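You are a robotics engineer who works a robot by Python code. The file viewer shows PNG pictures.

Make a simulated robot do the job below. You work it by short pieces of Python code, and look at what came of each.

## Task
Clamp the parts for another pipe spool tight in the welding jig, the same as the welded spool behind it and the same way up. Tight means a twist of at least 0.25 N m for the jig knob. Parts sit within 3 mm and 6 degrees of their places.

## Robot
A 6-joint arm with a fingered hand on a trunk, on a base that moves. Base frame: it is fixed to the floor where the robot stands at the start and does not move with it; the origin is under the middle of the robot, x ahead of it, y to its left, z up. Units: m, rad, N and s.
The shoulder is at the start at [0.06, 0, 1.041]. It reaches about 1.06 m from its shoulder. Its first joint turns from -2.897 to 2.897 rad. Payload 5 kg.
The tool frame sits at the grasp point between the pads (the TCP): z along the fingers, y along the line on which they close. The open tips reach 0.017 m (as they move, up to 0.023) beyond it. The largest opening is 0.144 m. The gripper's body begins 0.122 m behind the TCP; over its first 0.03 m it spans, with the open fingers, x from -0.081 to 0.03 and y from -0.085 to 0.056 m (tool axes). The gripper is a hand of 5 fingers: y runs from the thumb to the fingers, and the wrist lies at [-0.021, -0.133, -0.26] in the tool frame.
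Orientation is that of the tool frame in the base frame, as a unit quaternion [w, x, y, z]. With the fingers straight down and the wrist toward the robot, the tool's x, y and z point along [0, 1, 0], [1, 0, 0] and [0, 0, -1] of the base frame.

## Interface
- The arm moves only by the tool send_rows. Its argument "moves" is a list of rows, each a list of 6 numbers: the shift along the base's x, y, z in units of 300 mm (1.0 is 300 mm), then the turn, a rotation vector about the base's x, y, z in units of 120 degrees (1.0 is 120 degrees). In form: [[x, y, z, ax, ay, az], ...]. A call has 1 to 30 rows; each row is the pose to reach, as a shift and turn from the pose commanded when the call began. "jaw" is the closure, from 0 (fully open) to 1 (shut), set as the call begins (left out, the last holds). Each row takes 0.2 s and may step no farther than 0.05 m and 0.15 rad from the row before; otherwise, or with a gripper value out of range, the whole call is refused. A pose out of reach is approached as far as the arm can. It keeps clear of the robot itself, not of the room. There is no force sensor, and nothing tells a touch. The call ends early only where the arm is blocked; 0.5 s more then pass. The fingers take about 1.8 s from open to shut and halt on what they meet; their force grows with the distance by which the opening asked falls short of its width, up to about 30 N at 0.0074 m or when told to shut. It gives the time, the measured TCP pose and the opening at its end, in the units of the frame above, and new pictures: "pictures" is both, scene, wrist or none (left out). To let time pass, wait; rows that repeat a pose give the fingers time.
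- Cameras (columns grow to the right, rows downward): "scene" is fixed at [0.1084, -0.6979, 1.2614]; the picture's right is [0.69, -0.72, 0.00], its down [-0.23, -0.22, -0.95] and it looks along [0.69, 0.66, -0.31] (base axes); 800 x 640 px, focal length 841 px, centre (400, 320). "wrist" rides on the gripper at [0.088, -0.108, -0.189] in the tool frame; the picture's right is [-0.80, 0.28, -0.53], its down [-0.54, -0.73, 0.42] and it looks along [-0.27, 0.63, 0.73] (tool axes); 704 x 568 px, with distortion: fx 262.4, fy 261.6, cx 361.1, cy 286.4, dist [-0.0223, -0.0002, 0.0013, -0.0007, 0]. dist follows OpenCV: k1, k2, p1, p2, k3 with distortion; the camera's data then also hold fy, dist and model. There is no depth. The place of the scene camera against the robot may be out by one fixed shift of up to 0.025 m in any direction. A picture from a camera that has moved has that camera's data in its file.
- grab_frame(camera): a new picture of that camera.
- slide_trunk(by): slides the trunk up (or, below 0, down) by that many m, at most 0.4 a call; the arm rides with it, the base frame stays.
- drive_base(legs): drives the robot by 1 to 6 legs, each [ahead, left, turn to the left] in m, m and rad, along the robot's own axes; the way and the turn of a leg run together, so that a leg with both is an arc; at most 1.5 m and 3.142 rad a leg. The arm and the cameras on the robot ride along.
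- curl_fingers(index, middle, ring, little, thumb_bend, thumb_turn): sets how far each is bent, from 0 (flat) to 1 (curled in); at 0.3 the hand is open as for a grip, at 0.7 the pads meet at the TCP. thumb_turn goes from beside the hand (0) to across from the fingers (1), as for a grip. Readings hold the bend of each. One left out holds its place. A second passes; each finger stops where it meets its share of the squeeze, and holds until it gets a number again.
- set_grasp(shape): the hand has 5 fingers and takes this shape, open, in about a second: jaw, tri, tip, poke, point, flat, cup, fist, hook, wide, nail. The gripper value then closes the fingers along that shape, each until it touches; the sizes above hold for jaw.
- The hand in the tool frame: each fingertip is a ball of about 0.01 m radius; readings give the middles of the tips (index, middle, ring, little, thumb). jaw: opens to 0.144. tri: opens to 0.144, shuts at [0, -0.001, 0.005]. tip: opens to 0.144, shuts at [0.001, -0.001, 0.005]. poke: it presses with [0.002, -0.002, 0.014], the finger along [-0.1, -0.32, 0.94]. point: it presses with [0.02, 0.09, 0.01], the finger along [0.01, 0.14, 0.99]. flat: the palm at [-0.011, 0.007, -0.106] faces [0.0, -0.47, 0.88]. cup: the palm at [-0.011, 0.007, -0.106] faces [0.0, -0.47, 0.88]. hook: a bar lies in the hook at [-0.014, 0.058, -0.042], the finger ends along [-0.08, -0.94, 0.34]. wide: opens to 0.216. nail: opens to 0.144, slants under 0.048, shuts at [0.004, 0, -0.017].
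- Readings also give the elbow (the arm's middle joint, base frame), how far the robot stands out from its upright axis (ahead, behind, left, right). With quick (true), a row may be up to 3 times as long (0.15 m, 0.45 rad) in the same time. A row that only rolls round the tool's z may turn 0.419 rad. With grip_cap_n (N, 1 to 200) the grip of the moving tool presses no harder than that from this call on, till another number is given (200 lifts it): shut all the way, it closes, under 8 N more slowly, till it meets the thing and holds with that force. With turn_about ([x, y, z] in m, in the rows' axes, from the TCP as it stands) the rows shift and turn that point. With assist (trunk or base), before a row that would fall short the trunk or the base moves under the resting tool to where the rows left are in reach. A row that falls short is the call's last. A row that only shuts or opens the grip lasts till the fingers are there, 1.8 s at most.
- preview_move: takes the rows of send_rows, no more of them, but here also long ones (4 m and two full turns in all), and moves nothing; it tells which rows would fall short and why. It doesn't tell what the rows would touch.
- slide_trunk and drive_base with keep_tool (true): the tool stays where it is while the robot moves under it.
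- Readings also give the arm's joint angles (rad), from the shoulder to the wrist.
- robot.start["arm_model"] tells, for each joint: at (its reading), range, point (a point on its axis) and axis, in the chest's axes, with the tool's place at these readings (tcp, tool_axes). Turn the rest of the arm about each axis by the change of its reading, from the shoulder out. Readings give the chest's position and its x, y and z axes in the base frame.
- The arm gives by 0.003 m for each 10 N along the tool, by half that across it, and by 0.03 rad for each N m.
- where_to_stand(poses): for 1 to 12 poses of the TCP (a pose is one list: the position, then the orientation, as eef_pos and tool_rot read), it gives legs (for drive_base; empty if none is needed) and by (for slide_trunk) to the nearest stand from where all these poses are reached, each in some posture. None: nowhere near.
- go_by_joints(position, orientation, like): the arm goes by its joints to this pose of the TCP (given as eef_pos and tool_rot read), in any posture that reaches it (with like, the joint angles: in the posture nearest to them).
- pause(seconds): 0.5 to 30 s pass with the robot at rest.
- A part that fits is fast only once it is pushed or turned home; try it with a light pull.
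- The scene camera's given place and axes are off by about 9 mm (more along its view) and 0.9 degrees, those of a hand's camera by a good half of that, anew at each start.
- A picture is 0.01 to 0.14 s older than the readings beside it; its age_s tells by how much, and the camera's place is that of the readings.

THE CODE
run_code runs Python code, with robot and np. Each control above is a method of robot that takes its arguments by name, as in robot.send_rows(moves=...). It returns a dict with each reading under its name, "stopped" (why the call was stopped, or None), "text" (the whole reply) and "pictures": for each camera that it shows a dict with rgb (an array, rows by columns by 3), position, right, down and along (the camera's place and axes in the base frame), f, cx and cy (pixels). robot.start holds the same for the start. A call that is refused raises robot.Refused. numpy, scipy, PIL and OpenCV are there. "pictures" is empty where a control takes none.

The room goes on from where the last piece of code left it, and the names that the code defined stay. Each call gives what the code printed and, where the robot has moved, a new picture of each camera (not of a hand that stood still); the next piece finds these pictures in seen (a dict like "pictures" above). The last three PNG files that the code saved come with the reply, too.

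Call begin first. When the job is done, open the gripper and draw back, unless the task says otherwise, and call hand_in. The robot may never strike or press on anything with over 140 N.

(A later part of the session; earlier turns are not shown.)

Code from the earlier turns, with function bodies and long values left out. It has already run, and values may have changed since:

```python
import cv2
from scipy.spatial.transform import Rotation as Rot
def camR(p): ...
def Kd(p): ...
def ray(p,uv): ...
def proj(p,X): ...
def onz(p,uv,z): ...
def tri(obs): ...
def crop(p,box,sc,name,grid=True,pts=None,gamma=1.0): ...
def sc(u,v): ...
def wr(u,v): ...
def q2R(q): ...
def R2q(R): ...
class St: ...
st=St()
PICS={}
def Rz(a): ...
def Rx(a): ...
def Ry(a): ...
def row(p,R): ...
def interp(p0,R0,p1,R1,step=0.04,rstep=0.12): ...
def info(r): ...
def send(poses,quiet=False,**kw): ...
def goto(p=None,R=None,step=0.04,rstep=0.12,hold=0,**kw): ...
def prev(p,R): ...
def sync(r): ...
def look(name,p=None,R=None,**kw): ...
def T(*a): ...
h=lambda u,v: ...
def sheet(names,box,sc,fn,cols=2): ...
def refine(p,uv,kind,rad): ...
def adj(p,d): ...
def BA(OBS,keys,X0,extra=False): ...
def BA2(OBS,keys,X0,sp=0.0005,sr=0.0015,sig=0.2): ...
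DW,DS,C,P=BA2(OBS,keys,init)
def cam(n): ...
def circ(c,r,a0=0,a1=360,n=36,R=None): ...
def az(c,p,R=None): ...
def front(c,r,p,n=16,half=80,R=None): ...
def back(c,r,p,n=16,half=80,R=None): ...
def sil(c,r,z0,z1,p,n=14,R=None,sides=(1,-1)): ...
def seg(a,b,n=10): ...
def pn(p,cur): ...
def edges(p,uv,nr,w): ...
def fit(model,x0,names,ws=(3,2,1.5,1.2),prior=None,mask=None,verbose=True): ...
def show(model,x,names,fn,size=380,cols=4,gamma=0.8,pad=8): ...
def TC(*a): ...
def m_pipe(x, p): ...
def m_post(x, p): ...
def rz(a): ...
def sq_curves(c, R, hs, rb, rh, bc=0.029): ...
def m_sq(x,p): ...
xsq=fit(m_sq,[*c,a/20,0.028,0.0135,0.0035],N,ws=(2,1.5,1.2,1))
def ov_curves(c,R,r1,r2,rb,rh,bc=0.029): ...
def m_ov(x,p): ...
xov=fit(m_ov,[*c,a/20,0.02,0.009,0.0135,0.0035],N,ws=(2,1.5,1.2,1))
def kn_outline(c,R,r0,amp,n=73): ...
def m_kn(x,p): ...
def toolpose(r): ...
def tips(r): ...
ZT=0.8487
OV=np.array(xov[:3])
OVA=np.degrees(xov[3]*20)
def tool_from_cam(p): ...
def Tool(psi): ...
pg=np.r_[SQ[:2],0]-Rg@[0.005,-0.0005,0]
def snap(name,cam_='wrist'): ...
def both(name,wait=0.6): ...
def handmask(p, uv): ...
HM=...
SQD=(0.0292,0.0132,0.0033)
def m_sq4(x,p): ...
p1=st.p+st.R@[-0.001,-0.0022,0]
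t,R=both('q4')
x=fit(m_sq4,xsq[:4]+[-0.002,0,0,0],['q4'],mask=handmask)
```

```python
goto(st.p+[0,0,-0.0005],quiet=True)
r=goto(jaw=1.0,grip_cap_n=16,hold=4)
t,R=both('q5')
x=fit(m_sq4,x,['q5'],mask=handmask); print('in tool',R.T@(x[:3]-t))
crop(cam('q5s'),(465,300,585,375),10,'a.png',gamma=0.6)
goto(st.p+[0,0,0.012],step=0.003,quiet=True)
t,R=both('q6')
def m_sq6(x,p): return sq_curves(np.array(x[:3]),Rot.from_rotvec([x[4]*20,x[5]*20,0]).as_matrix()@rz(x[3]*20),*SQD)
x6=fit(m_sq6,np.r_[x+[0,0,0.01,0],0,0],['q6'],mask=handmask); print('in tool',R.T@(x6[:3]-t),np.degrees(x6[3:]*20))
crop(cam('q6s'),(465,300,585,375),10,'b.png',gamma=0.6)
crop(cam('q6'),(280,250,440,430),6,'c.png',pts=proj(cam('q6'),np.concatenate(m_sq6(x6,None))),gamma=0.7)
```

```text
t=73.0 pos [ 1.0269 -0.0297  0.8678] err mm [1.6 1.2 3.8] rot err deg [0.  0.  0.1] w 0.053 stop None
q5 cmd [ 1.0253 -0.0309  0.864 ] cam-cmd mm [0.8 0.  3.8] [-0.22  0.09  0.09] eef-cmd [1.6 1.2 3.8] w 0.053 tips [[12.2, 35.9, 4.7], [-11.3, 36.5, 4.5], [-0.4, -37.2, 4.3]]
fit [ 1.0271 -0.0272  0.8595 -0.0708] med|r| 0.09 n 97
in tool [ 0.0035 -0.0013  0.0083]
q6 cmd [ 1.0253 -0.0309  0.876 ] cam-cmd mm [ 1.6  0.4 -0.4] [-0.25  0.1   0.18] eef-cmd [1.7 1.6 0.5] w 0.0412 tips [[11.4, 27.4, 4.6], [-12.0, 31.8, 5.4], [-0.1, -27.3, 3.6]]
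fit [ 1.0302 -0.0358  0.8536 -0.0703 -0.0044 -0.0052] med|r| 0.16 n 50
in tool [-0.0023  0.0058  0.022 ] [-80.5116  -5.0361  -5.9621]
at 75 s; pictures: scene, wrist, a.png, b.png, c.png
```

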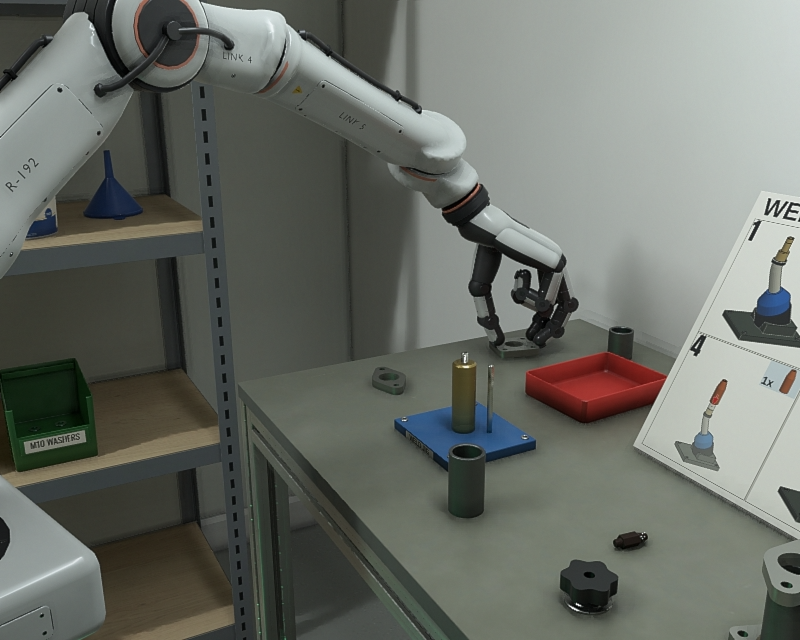

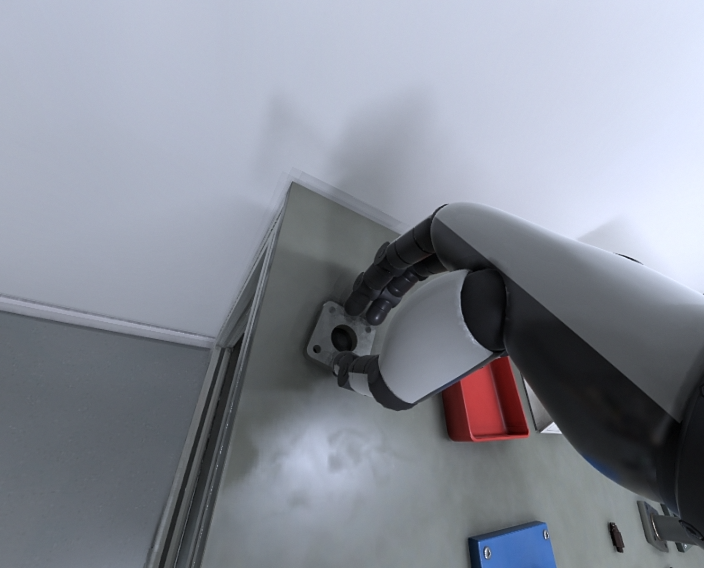

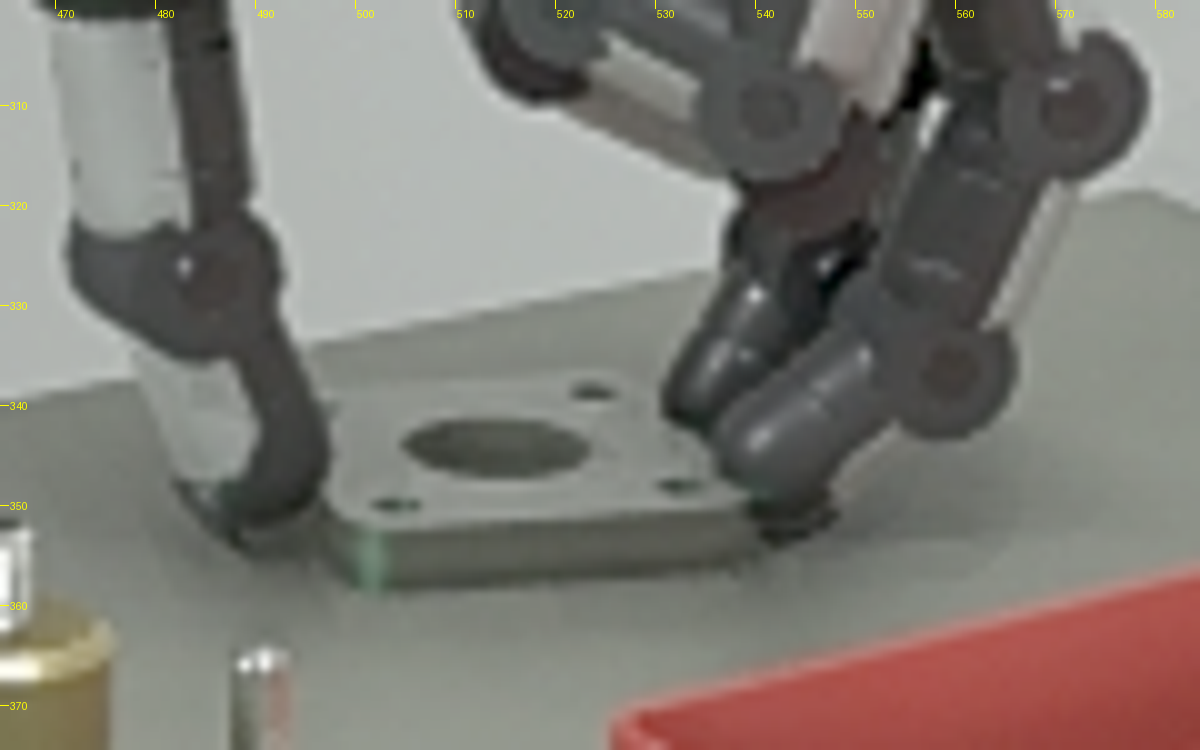

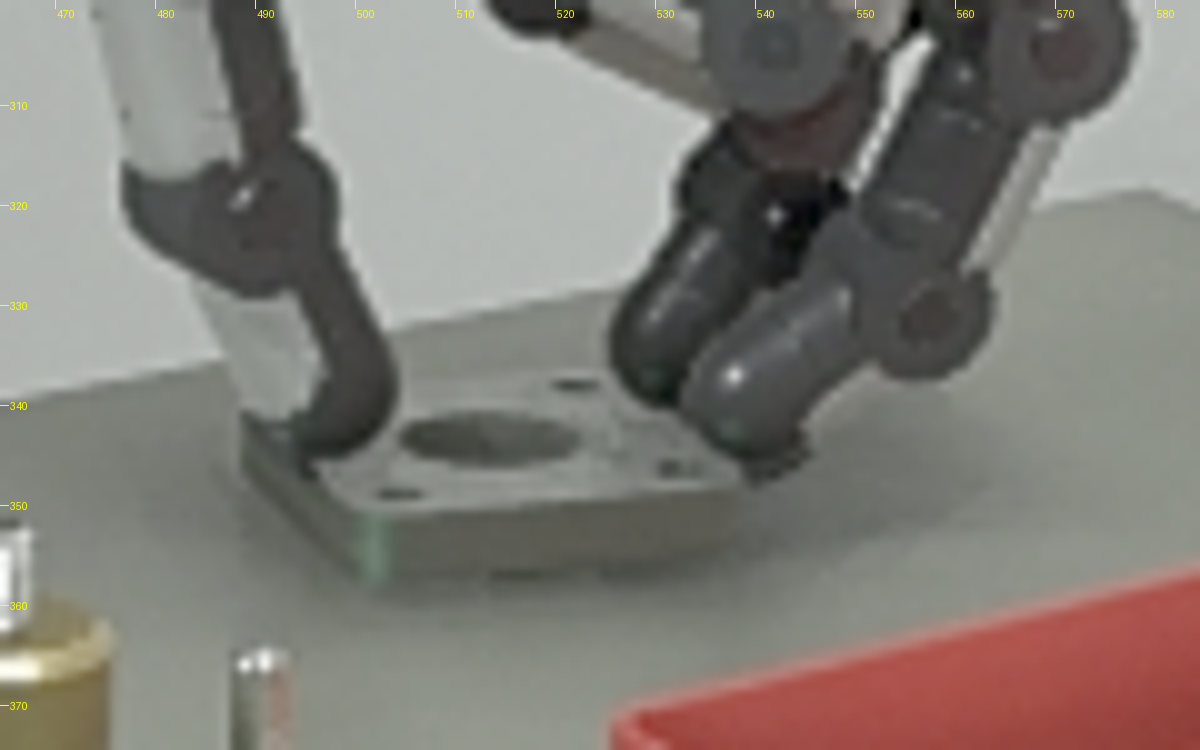

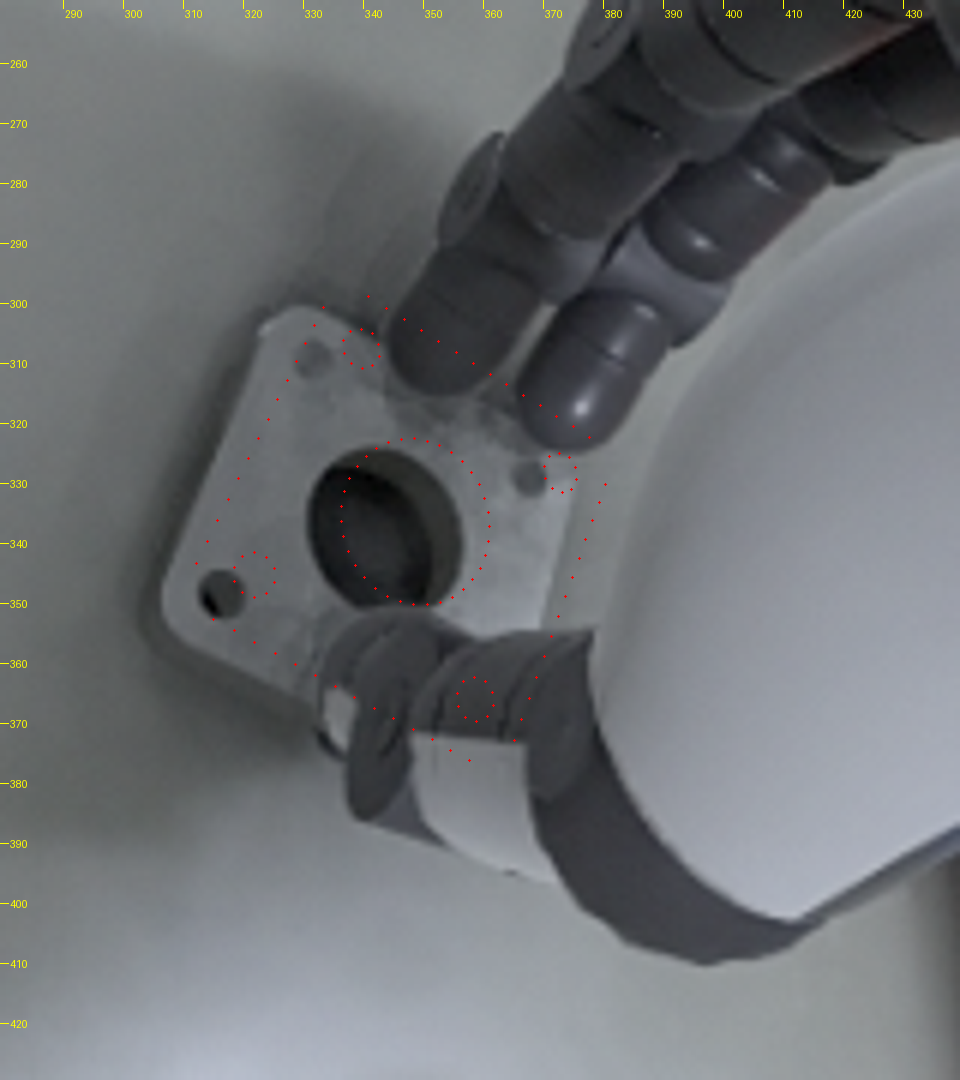

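```python
goto(st.p+[0,0,-0.002],quiet=True)
goto(jaw=0.47,hold=5,quiet=True)
goto(st.p+[0,0,0.05],step=0.02,quiet=True)
t,R=both('q7')
x=fit(m_sq4,x,['q7','q7s'],mask=handmask); print(x,np.degrees(x[3]*20))
goto([0.85,-0.10,1.10],quiet=True)
goto([0.47,-0.36,1.16],Tool(-46))
print(st.last['joint angles'])
for shape,js in (('jaw',(0.58,)),('wide',(0.6,0.72)),('tip',(0.58,)),('nail',(0.5,0.55))):
    r=robot.set_grasp(shape=shape)
    for j in js:
        r=goto(jaw=j,hold=8,quiet=True); 
        print(shape,j,r['width'],r['bend'],(np.array(r['fingertips'])*1000).round(1).tolist())
        snap('%s%d'%(shape,round(j*100)),'scene')
sheet(['jaw58','wide60','wide72','tip58','nail50','nail55'],(260,60,560,320),1.6,'a.png',cols=3)
```

```text
q7 cmd [ 1.0253 -0.0309  0.924 ] cam-cmd mm [1.8 0.9 1.7] [-0.18  0.12  0.05] eef-cmd [1.4 1.1 1.5] w 0.076 tips [[11.9, 48.3, 6.1], [-12.2, 47.6, 6.0], [-0.2, -49.4, 5.4]]
fit [ 1.0275 -0.0248  0.8587 -0.0683] med|r| 0.16 n 251
[ 1.0275 -0.0248  0.8587 -0.0683] -78.28920366675491
t=85.2 pos [ 0.4734 -0.3562  1.1654] err mm [3.4 3.8 5.4] rot err deg [0.11 0.04 0.31] w 0.076 stop None
[1.201, -0.374, 0.0, 1.939, -0.031, 1.162, -0.806]
jaw 0.58 0.0603 [0.53, 0.53, 0.53, 0.53, 0.54, 1.0] [[8.1, 40.5, 5.8], [-16.0, 39.4, 6.4], [-39.2, 41.7, 0.9], [-61.0, 44.4, -16.8], [0.7, -41.1, 3.3]]
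wide 0.6 0.0867 [0.46, 0.46, 0.46, 0.47, 0.46, 0.99] [[9.2, 53.6, 5.7], [-14.8, 53.6, 6.3], [-38.8, 53.5, 0.0], [-59.4, 52.2, -15.5], [-0.5, -53.9, 5.0]]
wide 0.72 0.0609 [0.53, 0.53, 0.53, 0.53, 0.53, 1.0] [[7.9, 40.1, 6.5], [-15.5, 41.7, 5.5], [-39.3, 41.5, 0.2], [-61.5, 44.0, -17.2], [-0.6, -41.0, 3.6]]
tip 0.58 0.0598 [0.53, 0.93, 0.95, 0.96, 0.54, 1.0] [[0.1, 40.2, 5.1], [-12.0, -4.7, -67.0], [-35.0, -9.5, -79.2], [-51.7, -12.1, -88.3], [0.3, -41.3, 4.0]]
nail 0.5 0.0719 [0.49, 0.93, 0.95, 0.96, 0.5, 1.0] [[-0.1, 45.7, 5.2], [-12.0, -4.7, -67.0], [-35.0, -9.5, -79.2], [-51.7, -12.1, -88.3], [0.3, -48.2, 4.4]]
nail 0.55 0.0674 [0.64, 1.0, 1.0, 1.0, 0.54, 1.0] [[2.1, 29.0, -2.8], [-12.3, -3.2, -83.6], [-34.5, -6.9, -93.3], [-52.3, -7.9, -99.7], [0.4, -32.0, 2.4]]
at 109 s; pictures: scene, wrist, a.png
```

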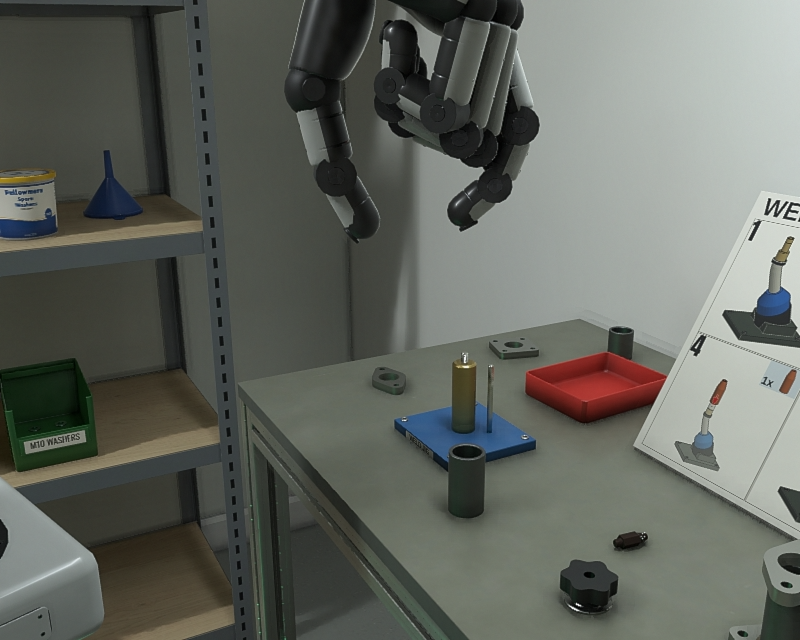

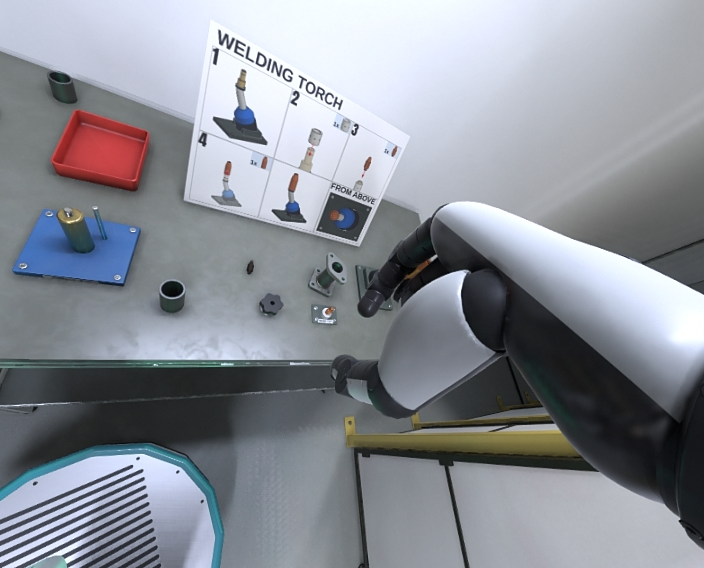

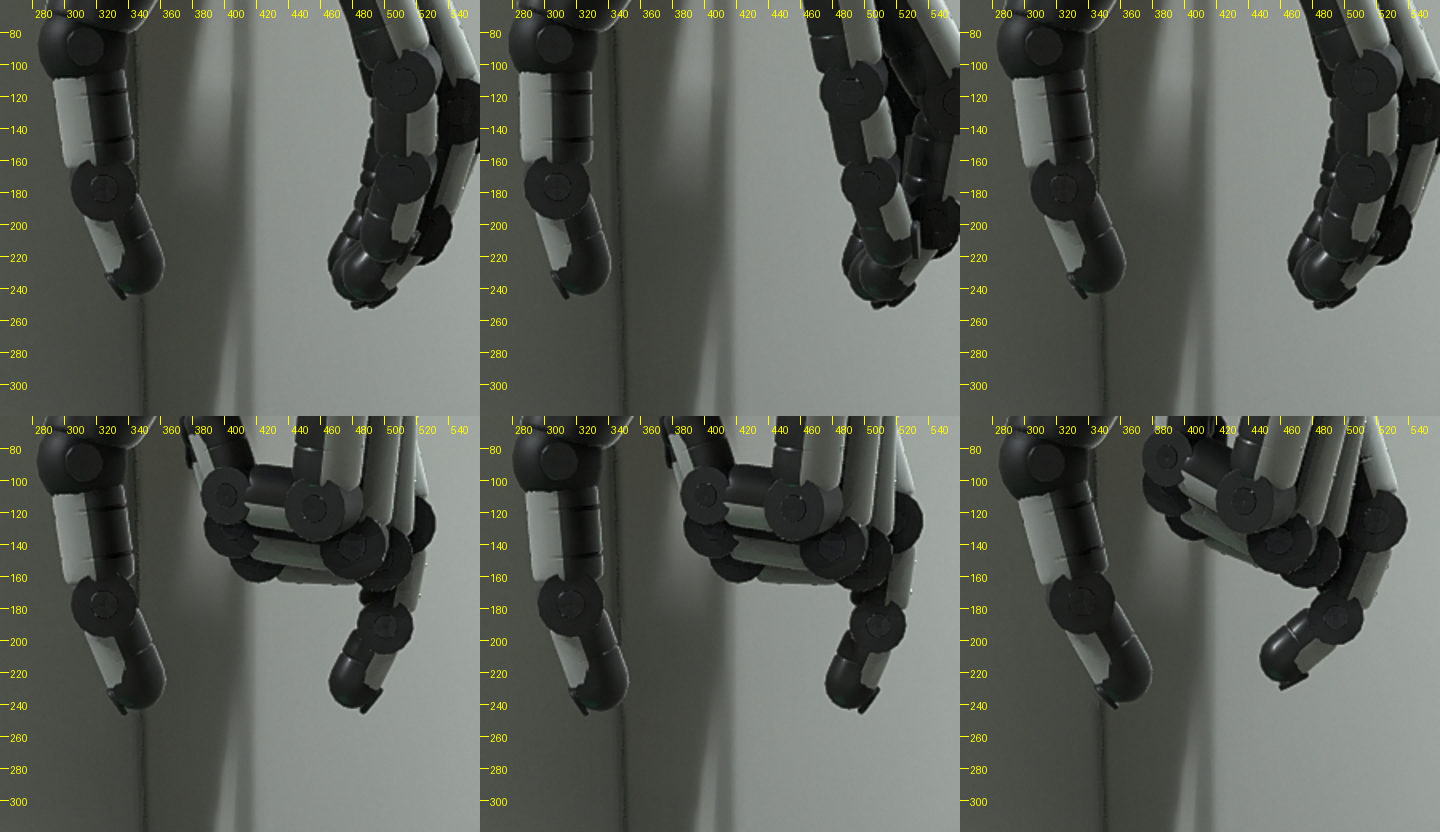

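```python
robot.set_grasp(shape='tri')
names=[]
for f_,th in ((0.3,0.7),(0.2,0.8),(0.65,0.4),(0.72,0.33),(0.76,0.3),(0.8,0.2)):
    r=robot.curl_fingers(index=f_,middle=f_,thumb_bend=th); r=robot.pause(seconds=0.8); st.last=r
    print(f_,th,r['width'],r['bend'],(np.array(r['fingertips'])[[0,1,4]]*1000).round(1).tolist())
    n='cu%d'%round(f_*100); snap(n,'scene'); names.append(n)
sheet(names,(220,40,600,300),1.6,'a.png',cols=2)
```

```text
0.3 0.7 0.0803 [0.3, 0.3, 0.96, 0.97, 0.72, 0.98] [[7.6, 82.2, 4.6], [-14.2, 83.1, 4.8], [8.7, -12.8, 4.4]]
0.2 0.8 0.0719 [0.2, 0.2, 0.96, 0.97, 0.81, 0.98] [[11.1, 102.4, -4.5], [-15.9, 107.1, 1.9], [13.0, 14.8, -7.8]]
0.65 0.4 0.0909 [0.49, 0.47, 0.96, 0.97, 0.4, 0.98] [[9.9, 39.6, 11.1], [-17.0, 49.5, 8.3], [3.8, -65.7, 5.4]]
0.72 0.33 0.0666 [0.72, 0.72, 0.96, 0.97, 0.34, 0.98] [[8.5, 2.7, 1.6], [-15.7, 5.4, 0.8], [0.5, -77.6, 4.2]]
0.76 0.3 0.0611 [0.76, 0.76, 0.96, 0.97, 0.3, 0.98] [[7.2, -8.4, -7.0], [-14.8, -6.4, -10.4], [-0.1, -82.6, 3.0]]
0.8 0.2 0.0643 [0.8, 0.8, 0.96, 0.97, 0.31, 0.98] [[7.5, -17.2, -20.3], [-15.1, -13.2, -22.9], [-1.5, -94.5, -0.9]]
at 123 s; pictures: scene, wrist, a.png
```

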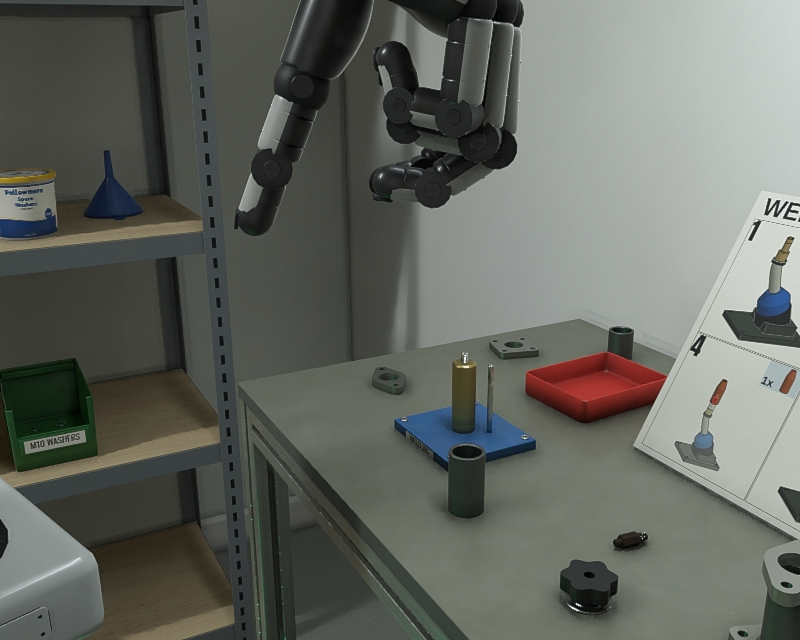

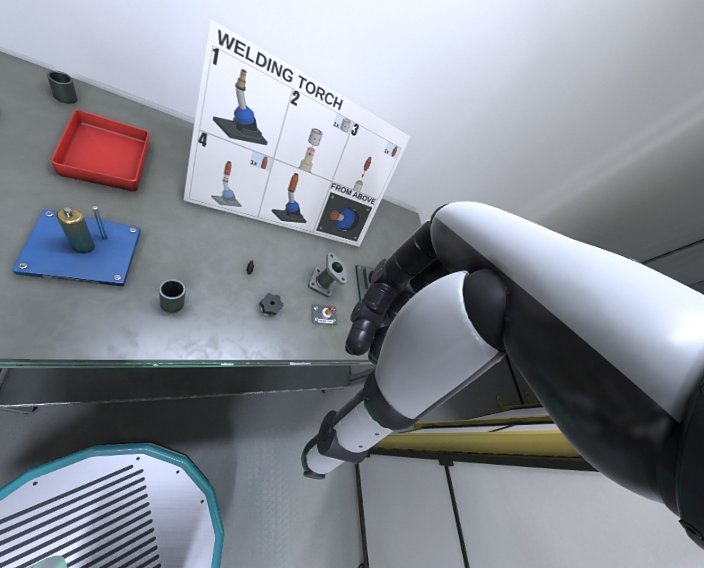

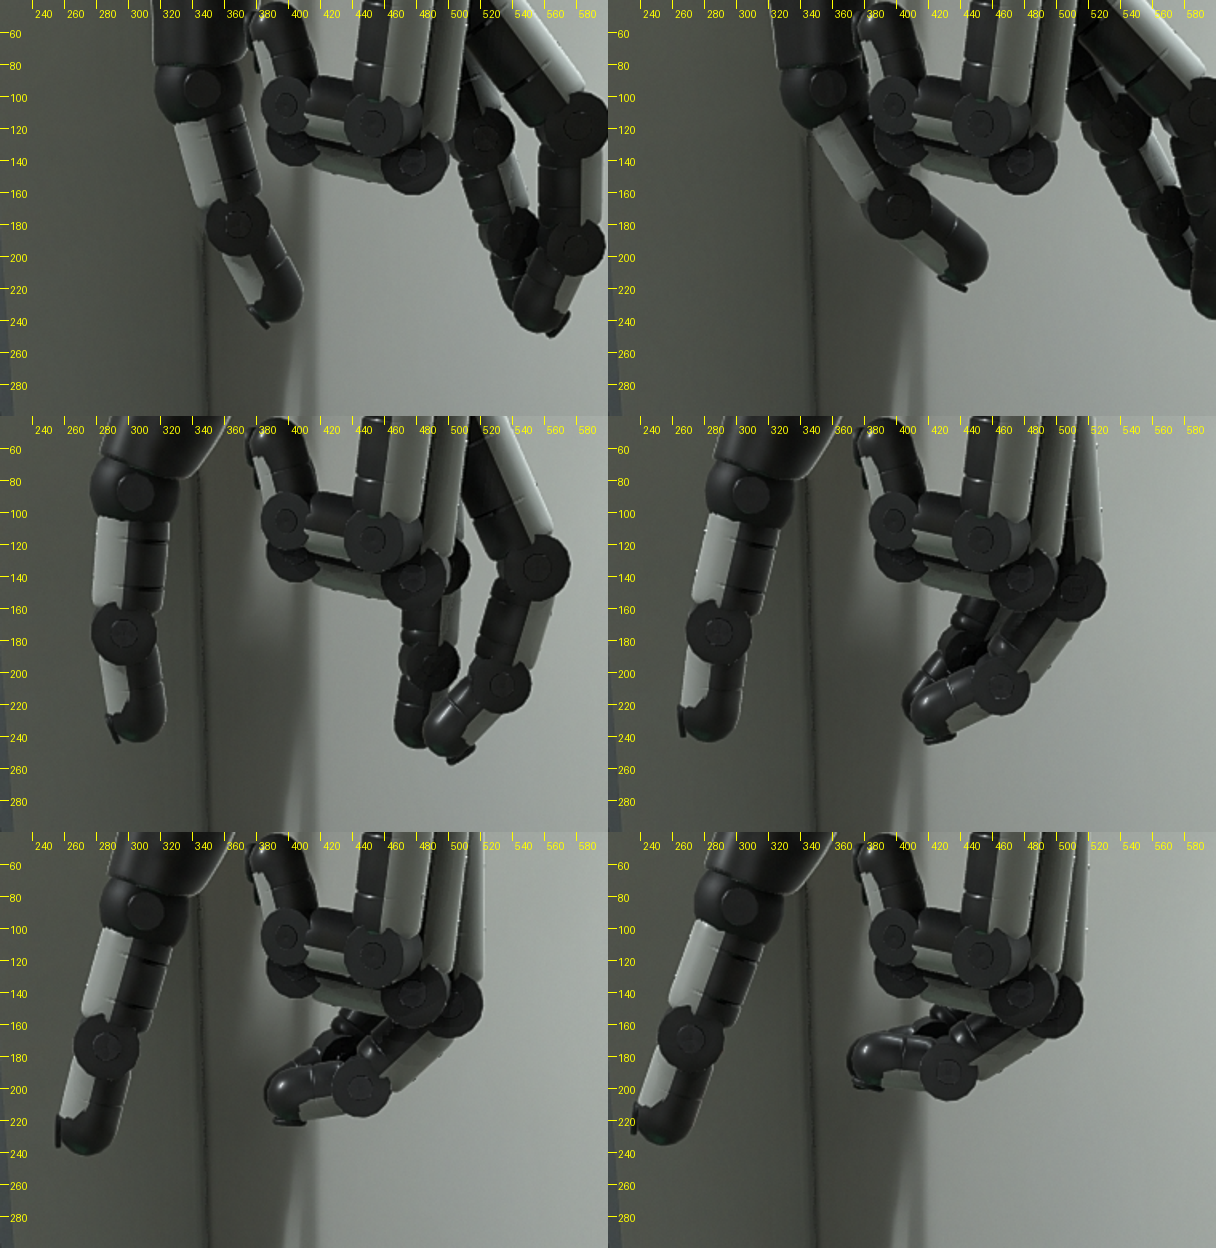

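```python
robot.set_grasp(shape='tri')
xs4=x.copy()
Rg=Tool(np.degrees(xs4[3]*20)+45)
pg=np.r_[xs4[:2],0]-Rg@[0.001,-0.0005,0]
goto([0.80,-0.10,1.08],Rg,jaw=0.5,quiet=True)
goto(pg+[0,0,0.92],quiet=True)
goto(pg+[0,0,0.876],step=0.015,quiet=True)
t,R=both('q8')
x=fit(m_sq4,xs4,['q8'],mask=handmask); ft=R.T@(x[:3]-t); print('in tool',ft)
goto(st.p+st.R@[ft[0]-0.001,ft[1]+0.0005,0],jaw=0.55,quiet=True)
for z in (0.866,0.864,0.862,0.860):
    goto(np.r_[st.p[:2],z],step=0.003,quiet=True)
    t,R=both('q9_%d'%(z*1000))
    x=fit(m_sq4,x,['q9_%d'%(z*1000)],mask=handmask,verbose=False); print('   in tool',R.T@(x[:3]-t))
sheet(['q9_%ds'%(z*1000) for z in (0.866,0.864,0.862,0.860)],(465,315,575,365),6.4,'a.png')
```

```text
q8 cmd [ 1.0273 -0.0259  0.876 ] cam-cmd mm [-1.   2.   1.5] [0.15 0.13 0.08] eef-cmd [-0.2 -0.1  1.7] w 0.0716 tips [[11.7, 46.1, 6.4], [-13.5, 46.2, 4.9], [0.4, -46.5, 4.1]]
fit [ 1.0266 -0.0235  0.8588 -0.0684] med|r| 0.09 n 114
in tool [ 0.0005 -0.      0.0187]
q9_866 cmd [ 1.0274 -0.0266  0.866 ] cam-cmd mm [0.5 0.2 1.5] [0.02 0.08 0.02] eef-cmd [-0.8  1.1  1.5] w 0.0636 tips [[12.7, 42.0, 5.5], [-12.5, 41.9, 5.4], [-0.3, -43.6, 3.1]]
   in tool [ 0.0007 -0.0008  0.0087]
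q9_864 cmd [ 1.0274 -0.0266  0.864 ] cam-cmd mm [-0.6  0.5  1.7] [0.03 0.08 0.04] eef-cmd [-0.4  0.8  2.8] w 0.0646 tips [[12.7, 42.0, 5.5], [-12.8, 42.1, 4.7], [-0.3, -43.6, 3.1]]
   in tool [ 0.0007 -0.0012  0.0082]
q9_862 cmd [ 1.0274 -0.0266  0.862 ] cam-cmd mm [1.  1.7 4.3] [0.12 0.   0.06] eef-cmd [2.4 2.3 5.3] w 0.0657 tips [[11.7, 41.8, 5.8], [-13.2, 42.4, 5.0], [-0.6, -44.4, 4.0]]
   in tool [-0.0008 -0.0014  0.008 ]
q9_860 cmd [ 1.0274 -0.0266  0.86  ] cam-cmd mm [1.1 0.3 7.3] [ 0.09 -0.15  0.17] eef-cmd [1.9 1.5 6.5] w 0.0645 tips [[11.7, 41.8, 5.8], [-12.9, 41.5, 4.7], [0.2, -43.3, 3.9]]
   in tool [-0.001  -0.0024  0.008 ]
at 137 s; pictures: scene, wrist, a.png
```

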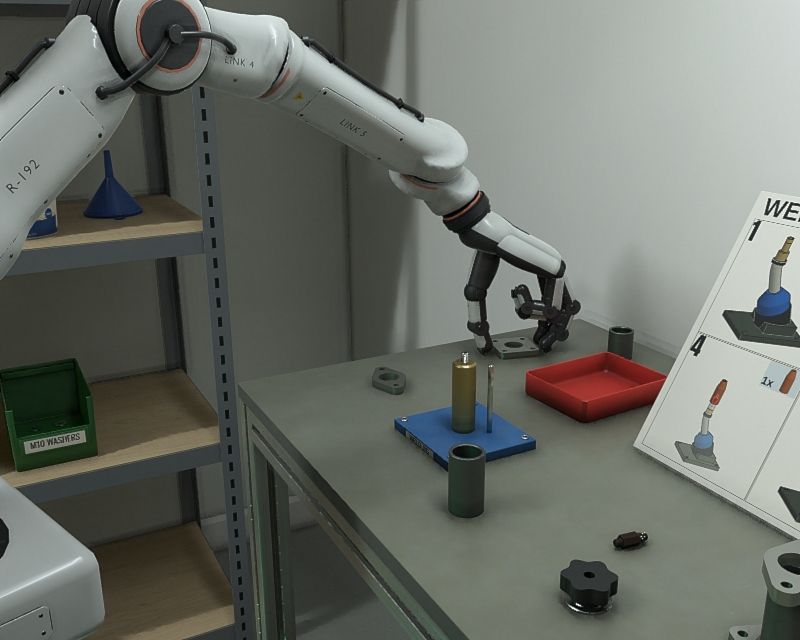

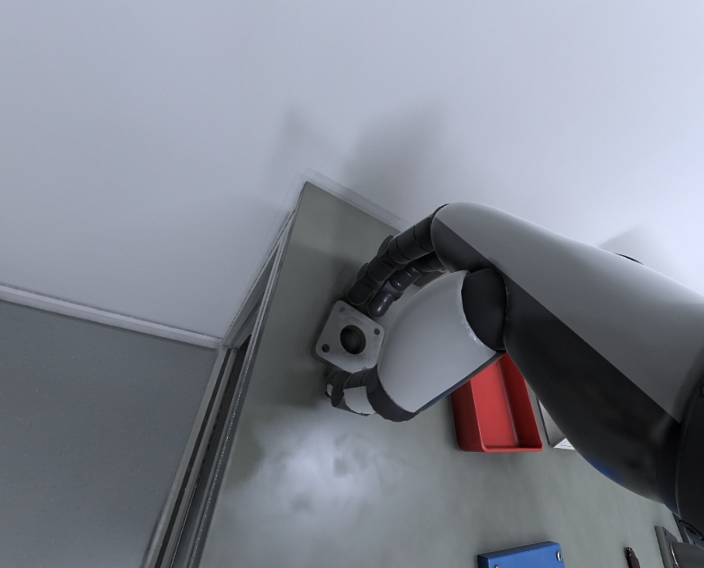

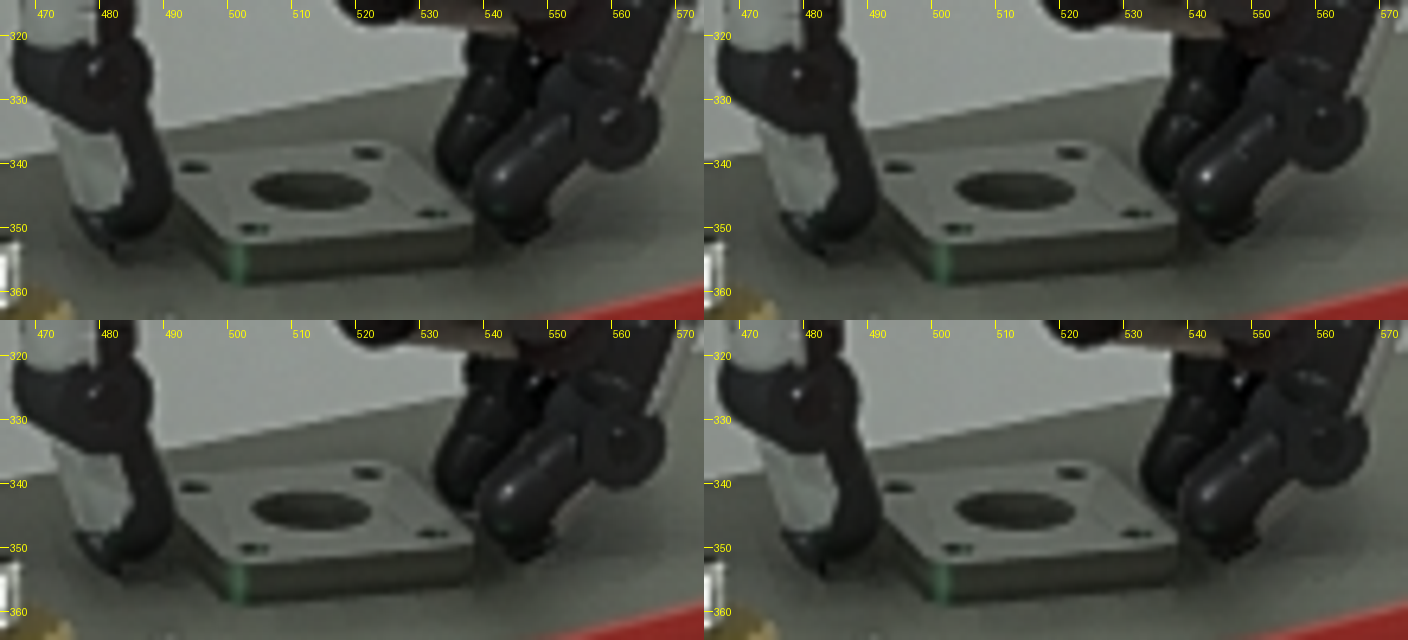

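```python
goto(np.r_[st.p[:2],0.864],quiet=True)
r=goto(jaw=1.0,grip_cap_n=6,hold=8)
t,R=both('q10')
x=fit(m_sq4,x,['q10'],mask=handmask); print('in tool',R.T@(x[:3]-t))
goto(st.p+[0,0,0.009],step=0.003,quiet=True)
t,R=both('q11')
x6=fit(m_sq6,np.r_[x+[0,0,0.002,0],0,0],['q11'],mask=handmask,ws=(4,3,2,1.5,1)); print('in tool',R.T@(x6[:3]-t),np.degrees(x6[3:]*20))
t,R=both('q12',3)
x6=fit(m_sq6,x6,['q12'],mask=handmask); print('in tool',R.T@(x6[:3]-t),np.degrees(x6[3:]*20))
sheet(['q10s','q11s','q12s'],(465,310,575,365),6.4,'a.png')
```

```text
t=139.6 pos [ 1.0288 -0.0256  0.867 ] err mm [1.4 1.  3. ] rot err deg [ 0.16 -0.05  0.01] w 0.0526 stop None
q10 cmd [ 1.0274 -0.0266  0.864 ] cam-cmd mm [0.6 0.6 3.3] [ 0.2  -0.01 -0.04] eef-cmd [1.4 1.  3. ] w 0.0526 tips [[13.0, 33.3, 6.2], [-12.2, 34.2, 5.0], [-0.2, -41.0, 4.3]]
fit [ 1.0243 -0.0242  0.8589 -0.0685] med|r| 0.1 n 103
in tool [-0.0006 -0.0042  0.0084]
q11 cmd [ 1.0274 -0.0266  0.873 ] cam-cmd mm [0.8 1.5 2. ] [0.02 0.04 0.04] eef-cmd [1.1 1.1 1.8] w 0.0394 tips [[11.8, 24.7, 5.3], [-12.3, 29.7, 4.8], [-0.2, -30.2, 4.0]]
fit [ 1.0236 -0.0241  0.8587 -0.0681 -0.0003  0.0003] med|r| 0.1 n 97
in tool [-0.0017 -0.0044  0.0164] [-78.0909  -0.3571   0.3186]
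q12 cmd [ 1.0274 -0.0266  0.873 ] cam-cmd mm [0.7 1.5 2. ] [0.01 0.04 0.04] eef-cmd [1.  1.2 1.8] w 0.0394 tips [[11.8, 24.7, 5.3], [-12.3, 29.7, 4.8], [-0.2, -30.2, 4.0]]
fit [ 1.0236 -0.0241  0.8586 -0.0682 -0.0003  0.0003] med|r| 0.1 n 95
in tool [-0.0017 -0.0044  0.0164] [-78.1069  -0.3764   0.3051]
at 145 s; pictures: scene, wrist, a.png
```

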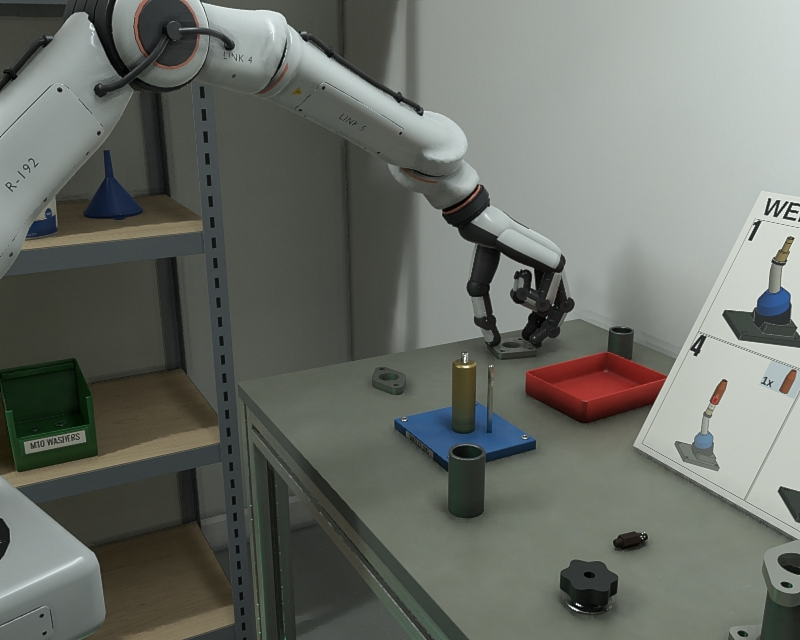

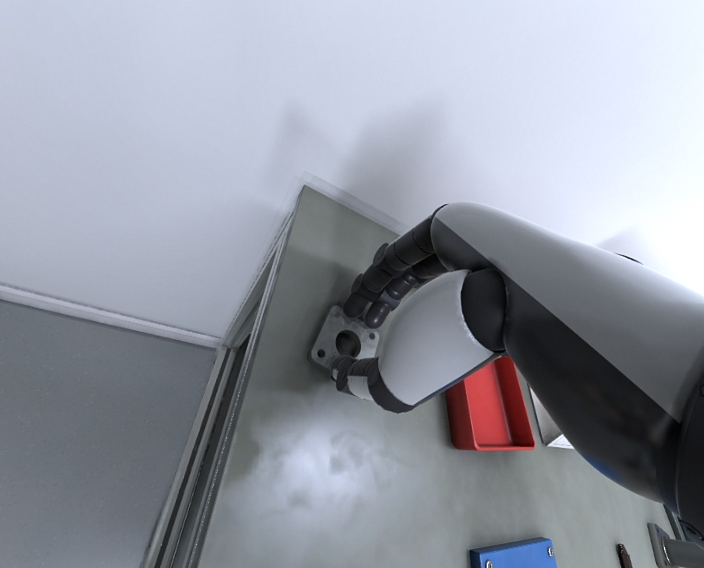

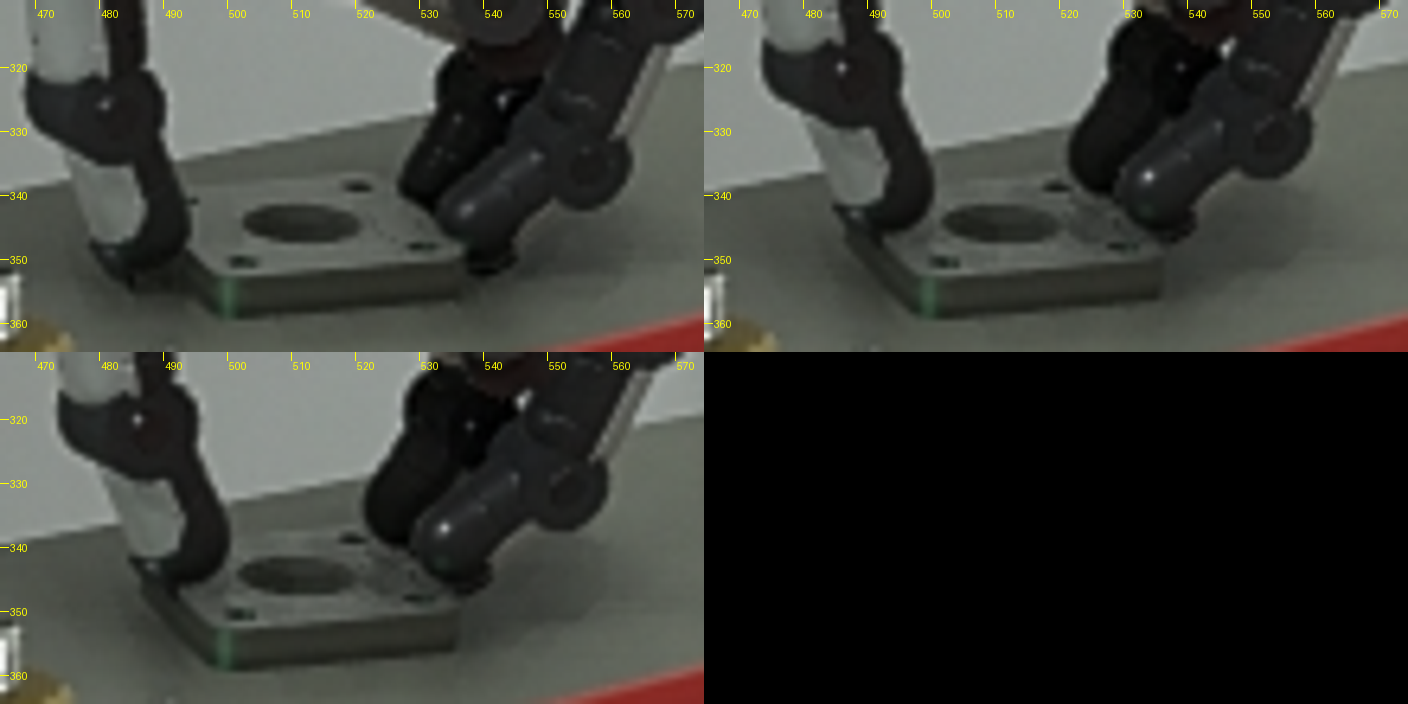

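```python
goto(jaw=0.5,hold=4,quiet=True,grip_cap_n=200)
goto(st.p+[0,0,0.07],step=0.02,quiet=True)
Rg=Tool(OVA+90)
goto(np.r_[OV[:2],0.95],Rg,quiet=True)
robot.set_grasp(shape='nail')
for j in (0.72,0.66,0.63,0.60,0.58):
    r=goto(jaw=j,hold=8,quiet=True); print(j,r['width'],r['bend'],(np.array(r['fingertips'])[[0,4]]*1000).round(1).tolist()); snap('n%d'%round(j*100),'scene')
r=goto(jaw=0.645,hold=8,quiet=True)
t,R=both('o1')
OVD=tuple(xov[4:])
def m_ov4(x,p): return ov_curves(np.array(x[:3]),rz(x[3]*20),*OVD)
xo=fit(m_ov4,xov[:4],['o1'],mask=handmask); print('in tool',R.T@(xo[:3]-t))
sheet(['n72','n66','n63','n60'],(330,220,460,330),5,'a.png')
```

```text
0.72 0.0404 [0.69, 0.93, 0.95, 0.96, 0.48, 1.0] [[1.8, 30.9, -16.0], [2.1, -30.9, -16.5]]
0.66 0.0447 [0.65, 0.93, 0.95, 0.96, 0.48, 1.0] [[1.3, 34.6, -15.6], [2.2, -34.9, -16.8]]
0.63 0.0533 [0.62, 0.93, 0.95, 0.96, 0.47, 1.0] [[1.8, 37.8, -11.4], [0.9, -37.8, -13.3]]
0.6 0.0574 [0.59, 0.93, 0.95, 0.96, 0.48, 1.0] [[0.1, 39.4, -7.4], [0.2, -39.8, -9.8]]
0.58 0.0605 [0.57, 0.93, 0.95, 0.96, 0.48, 1.0] [[0.0, 40.2, -5.2], [-0.5, -41.6, -6.1]]
o1 cmd [0.8204 0.0169 0.95  ] cam-cmd mm [-2.5 -2.   5.4] [-0.23  0.07  0.13] eef-cmd [-1.1  0.1  3.8] w 0.0503 tips [[2.4, 36.0, -14.6], [-11.4, -4.7, -66.6], [1.0, -37.5, -14.9]]
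fit [ 0.8192  0.0155  0.8586 -0.1019] med|r| 0.08 n 113
in tool [0.0015 0.0008 0.0969]
at 171 s; pictures: scene, wrist, a.png
```

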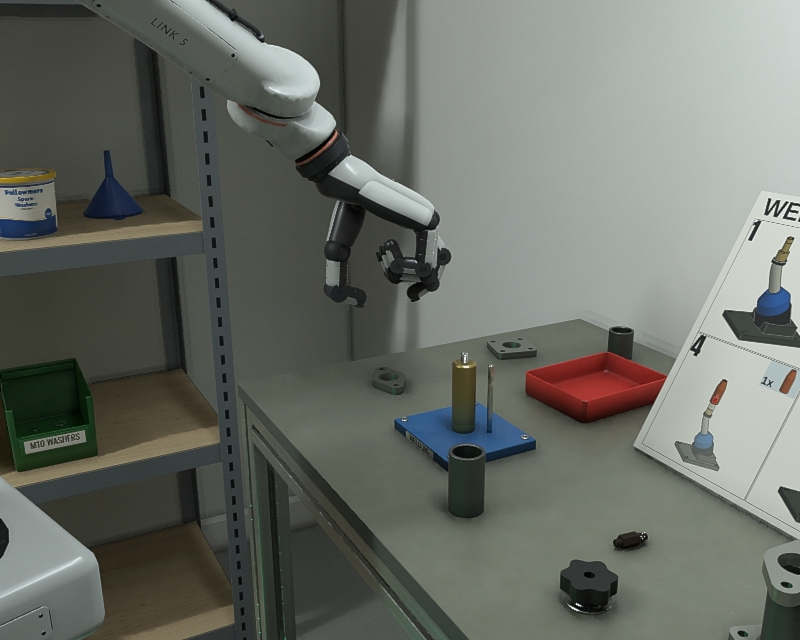

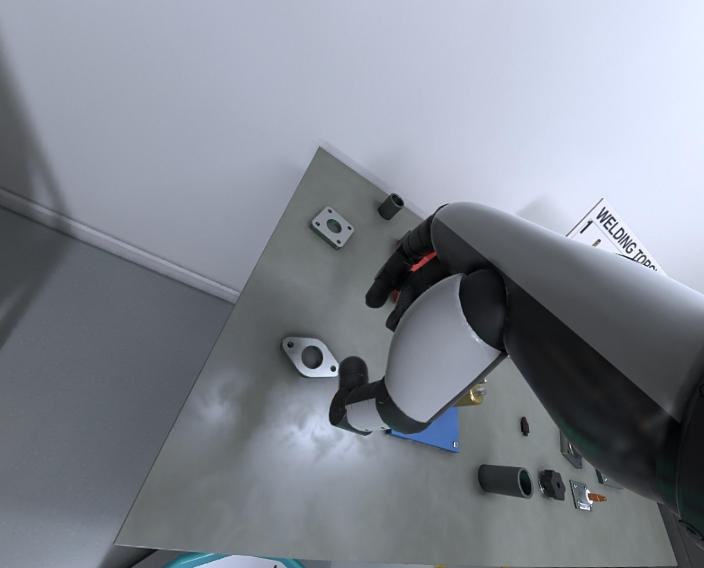

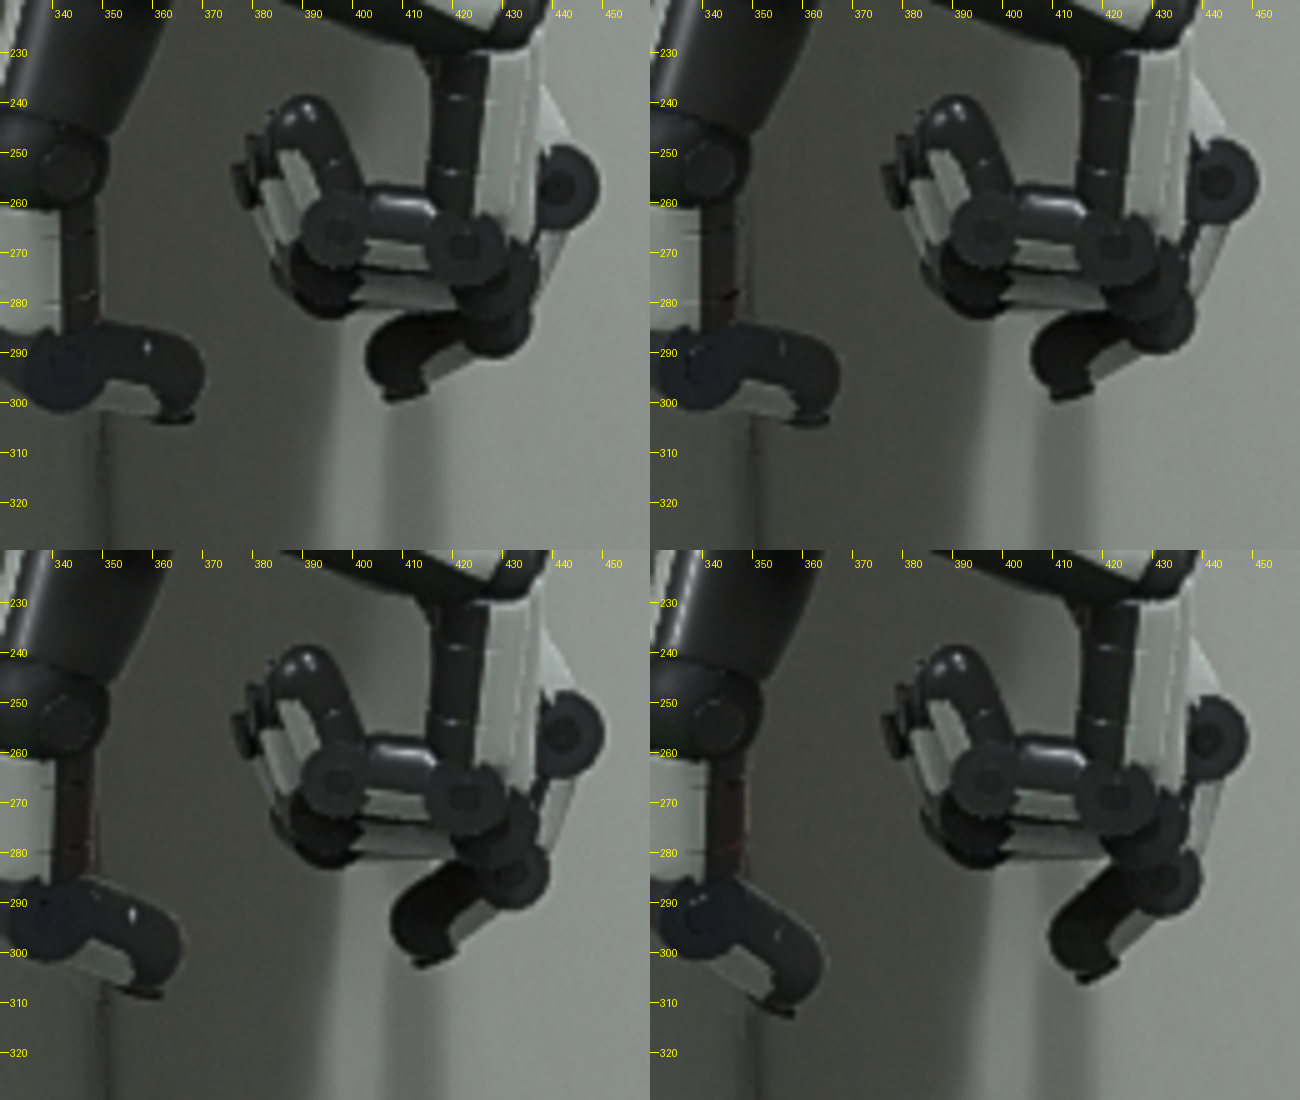

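```python
HM_TRI=list(HM)
HM=[(328,400),(338,355),(370,355),(385,375),(388,330),(362,305),(385,260),(440,200),(704,300),(704,568),(400,440),(328,435)]
def meas(name,model,x,wait=0.6,**kw):
    t,R=both(name,wait)
    x=fit(model,x,[name],mask=handmask,verbose=False,**kw); ft=R.T@(x[:3]-t); print('   part',x[:3],'ang',np.degrees(x[3:]*20).round(1),'in tool mm',(ft*1000).round(1))
    return x,ft
goto(st.p+[0,0,-0.078],step=0.015,quiet=True)
xo,ft=meas('o2',m_ov4,xo)
goto(st.p+st.R@[ft[0]-0.0018,ft[1]+0.0007,0],quiet=True)
goto(st.p+[0,0,-(ft[2]+0.008)],step=0.006,quiet=True)
xo,ft=meas('o3',m_ov4,xo)
crop(cam('o3s'),(330,330,460,410),9,'a.png',gamma=0.6)
crop(cam('o3'),(300,260,440,440),6,'b.png',pts=proj(cam('o3'),np.concatenate(m_ov4(xo,None))),gamma=0.7)
```

```text
o2 cmd [0.8204 0.0169 0.872 ] cam-cmd mm [-0.9  0.8  1. ] [-0.12  0.04  0.25] eef-cmd [-1.3  2.   2. ] w 0.0503 tips [[2.4, 36.0, -14.6], [-11.4, -4.7, -66.6], [1.0, -37.5, -14.9]]
   part [0.8201 0.0162 0.8583] ang [-116.7] in tool mm [-1.   1.2 14.8]
o3 cmd [0.8208 0.0136 0.8492] cam-cmd mm [0.2 0.  2. ] [-0.19  0.1   0.17] eef-cmd [0.4 1.6 3.2] w 0.0503 tips [[2.4, 36.0, -14.6], [-11.4, -4.7, -66.6], [1.0, -37.5, -14.9]]
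   part [0.819  0.0165 0.859 ] ang [-116.8] in tool mm [ 1.6 -3.1 -7.7]
at 176 s; pictures: scene, wrist, a.png, b.png
```

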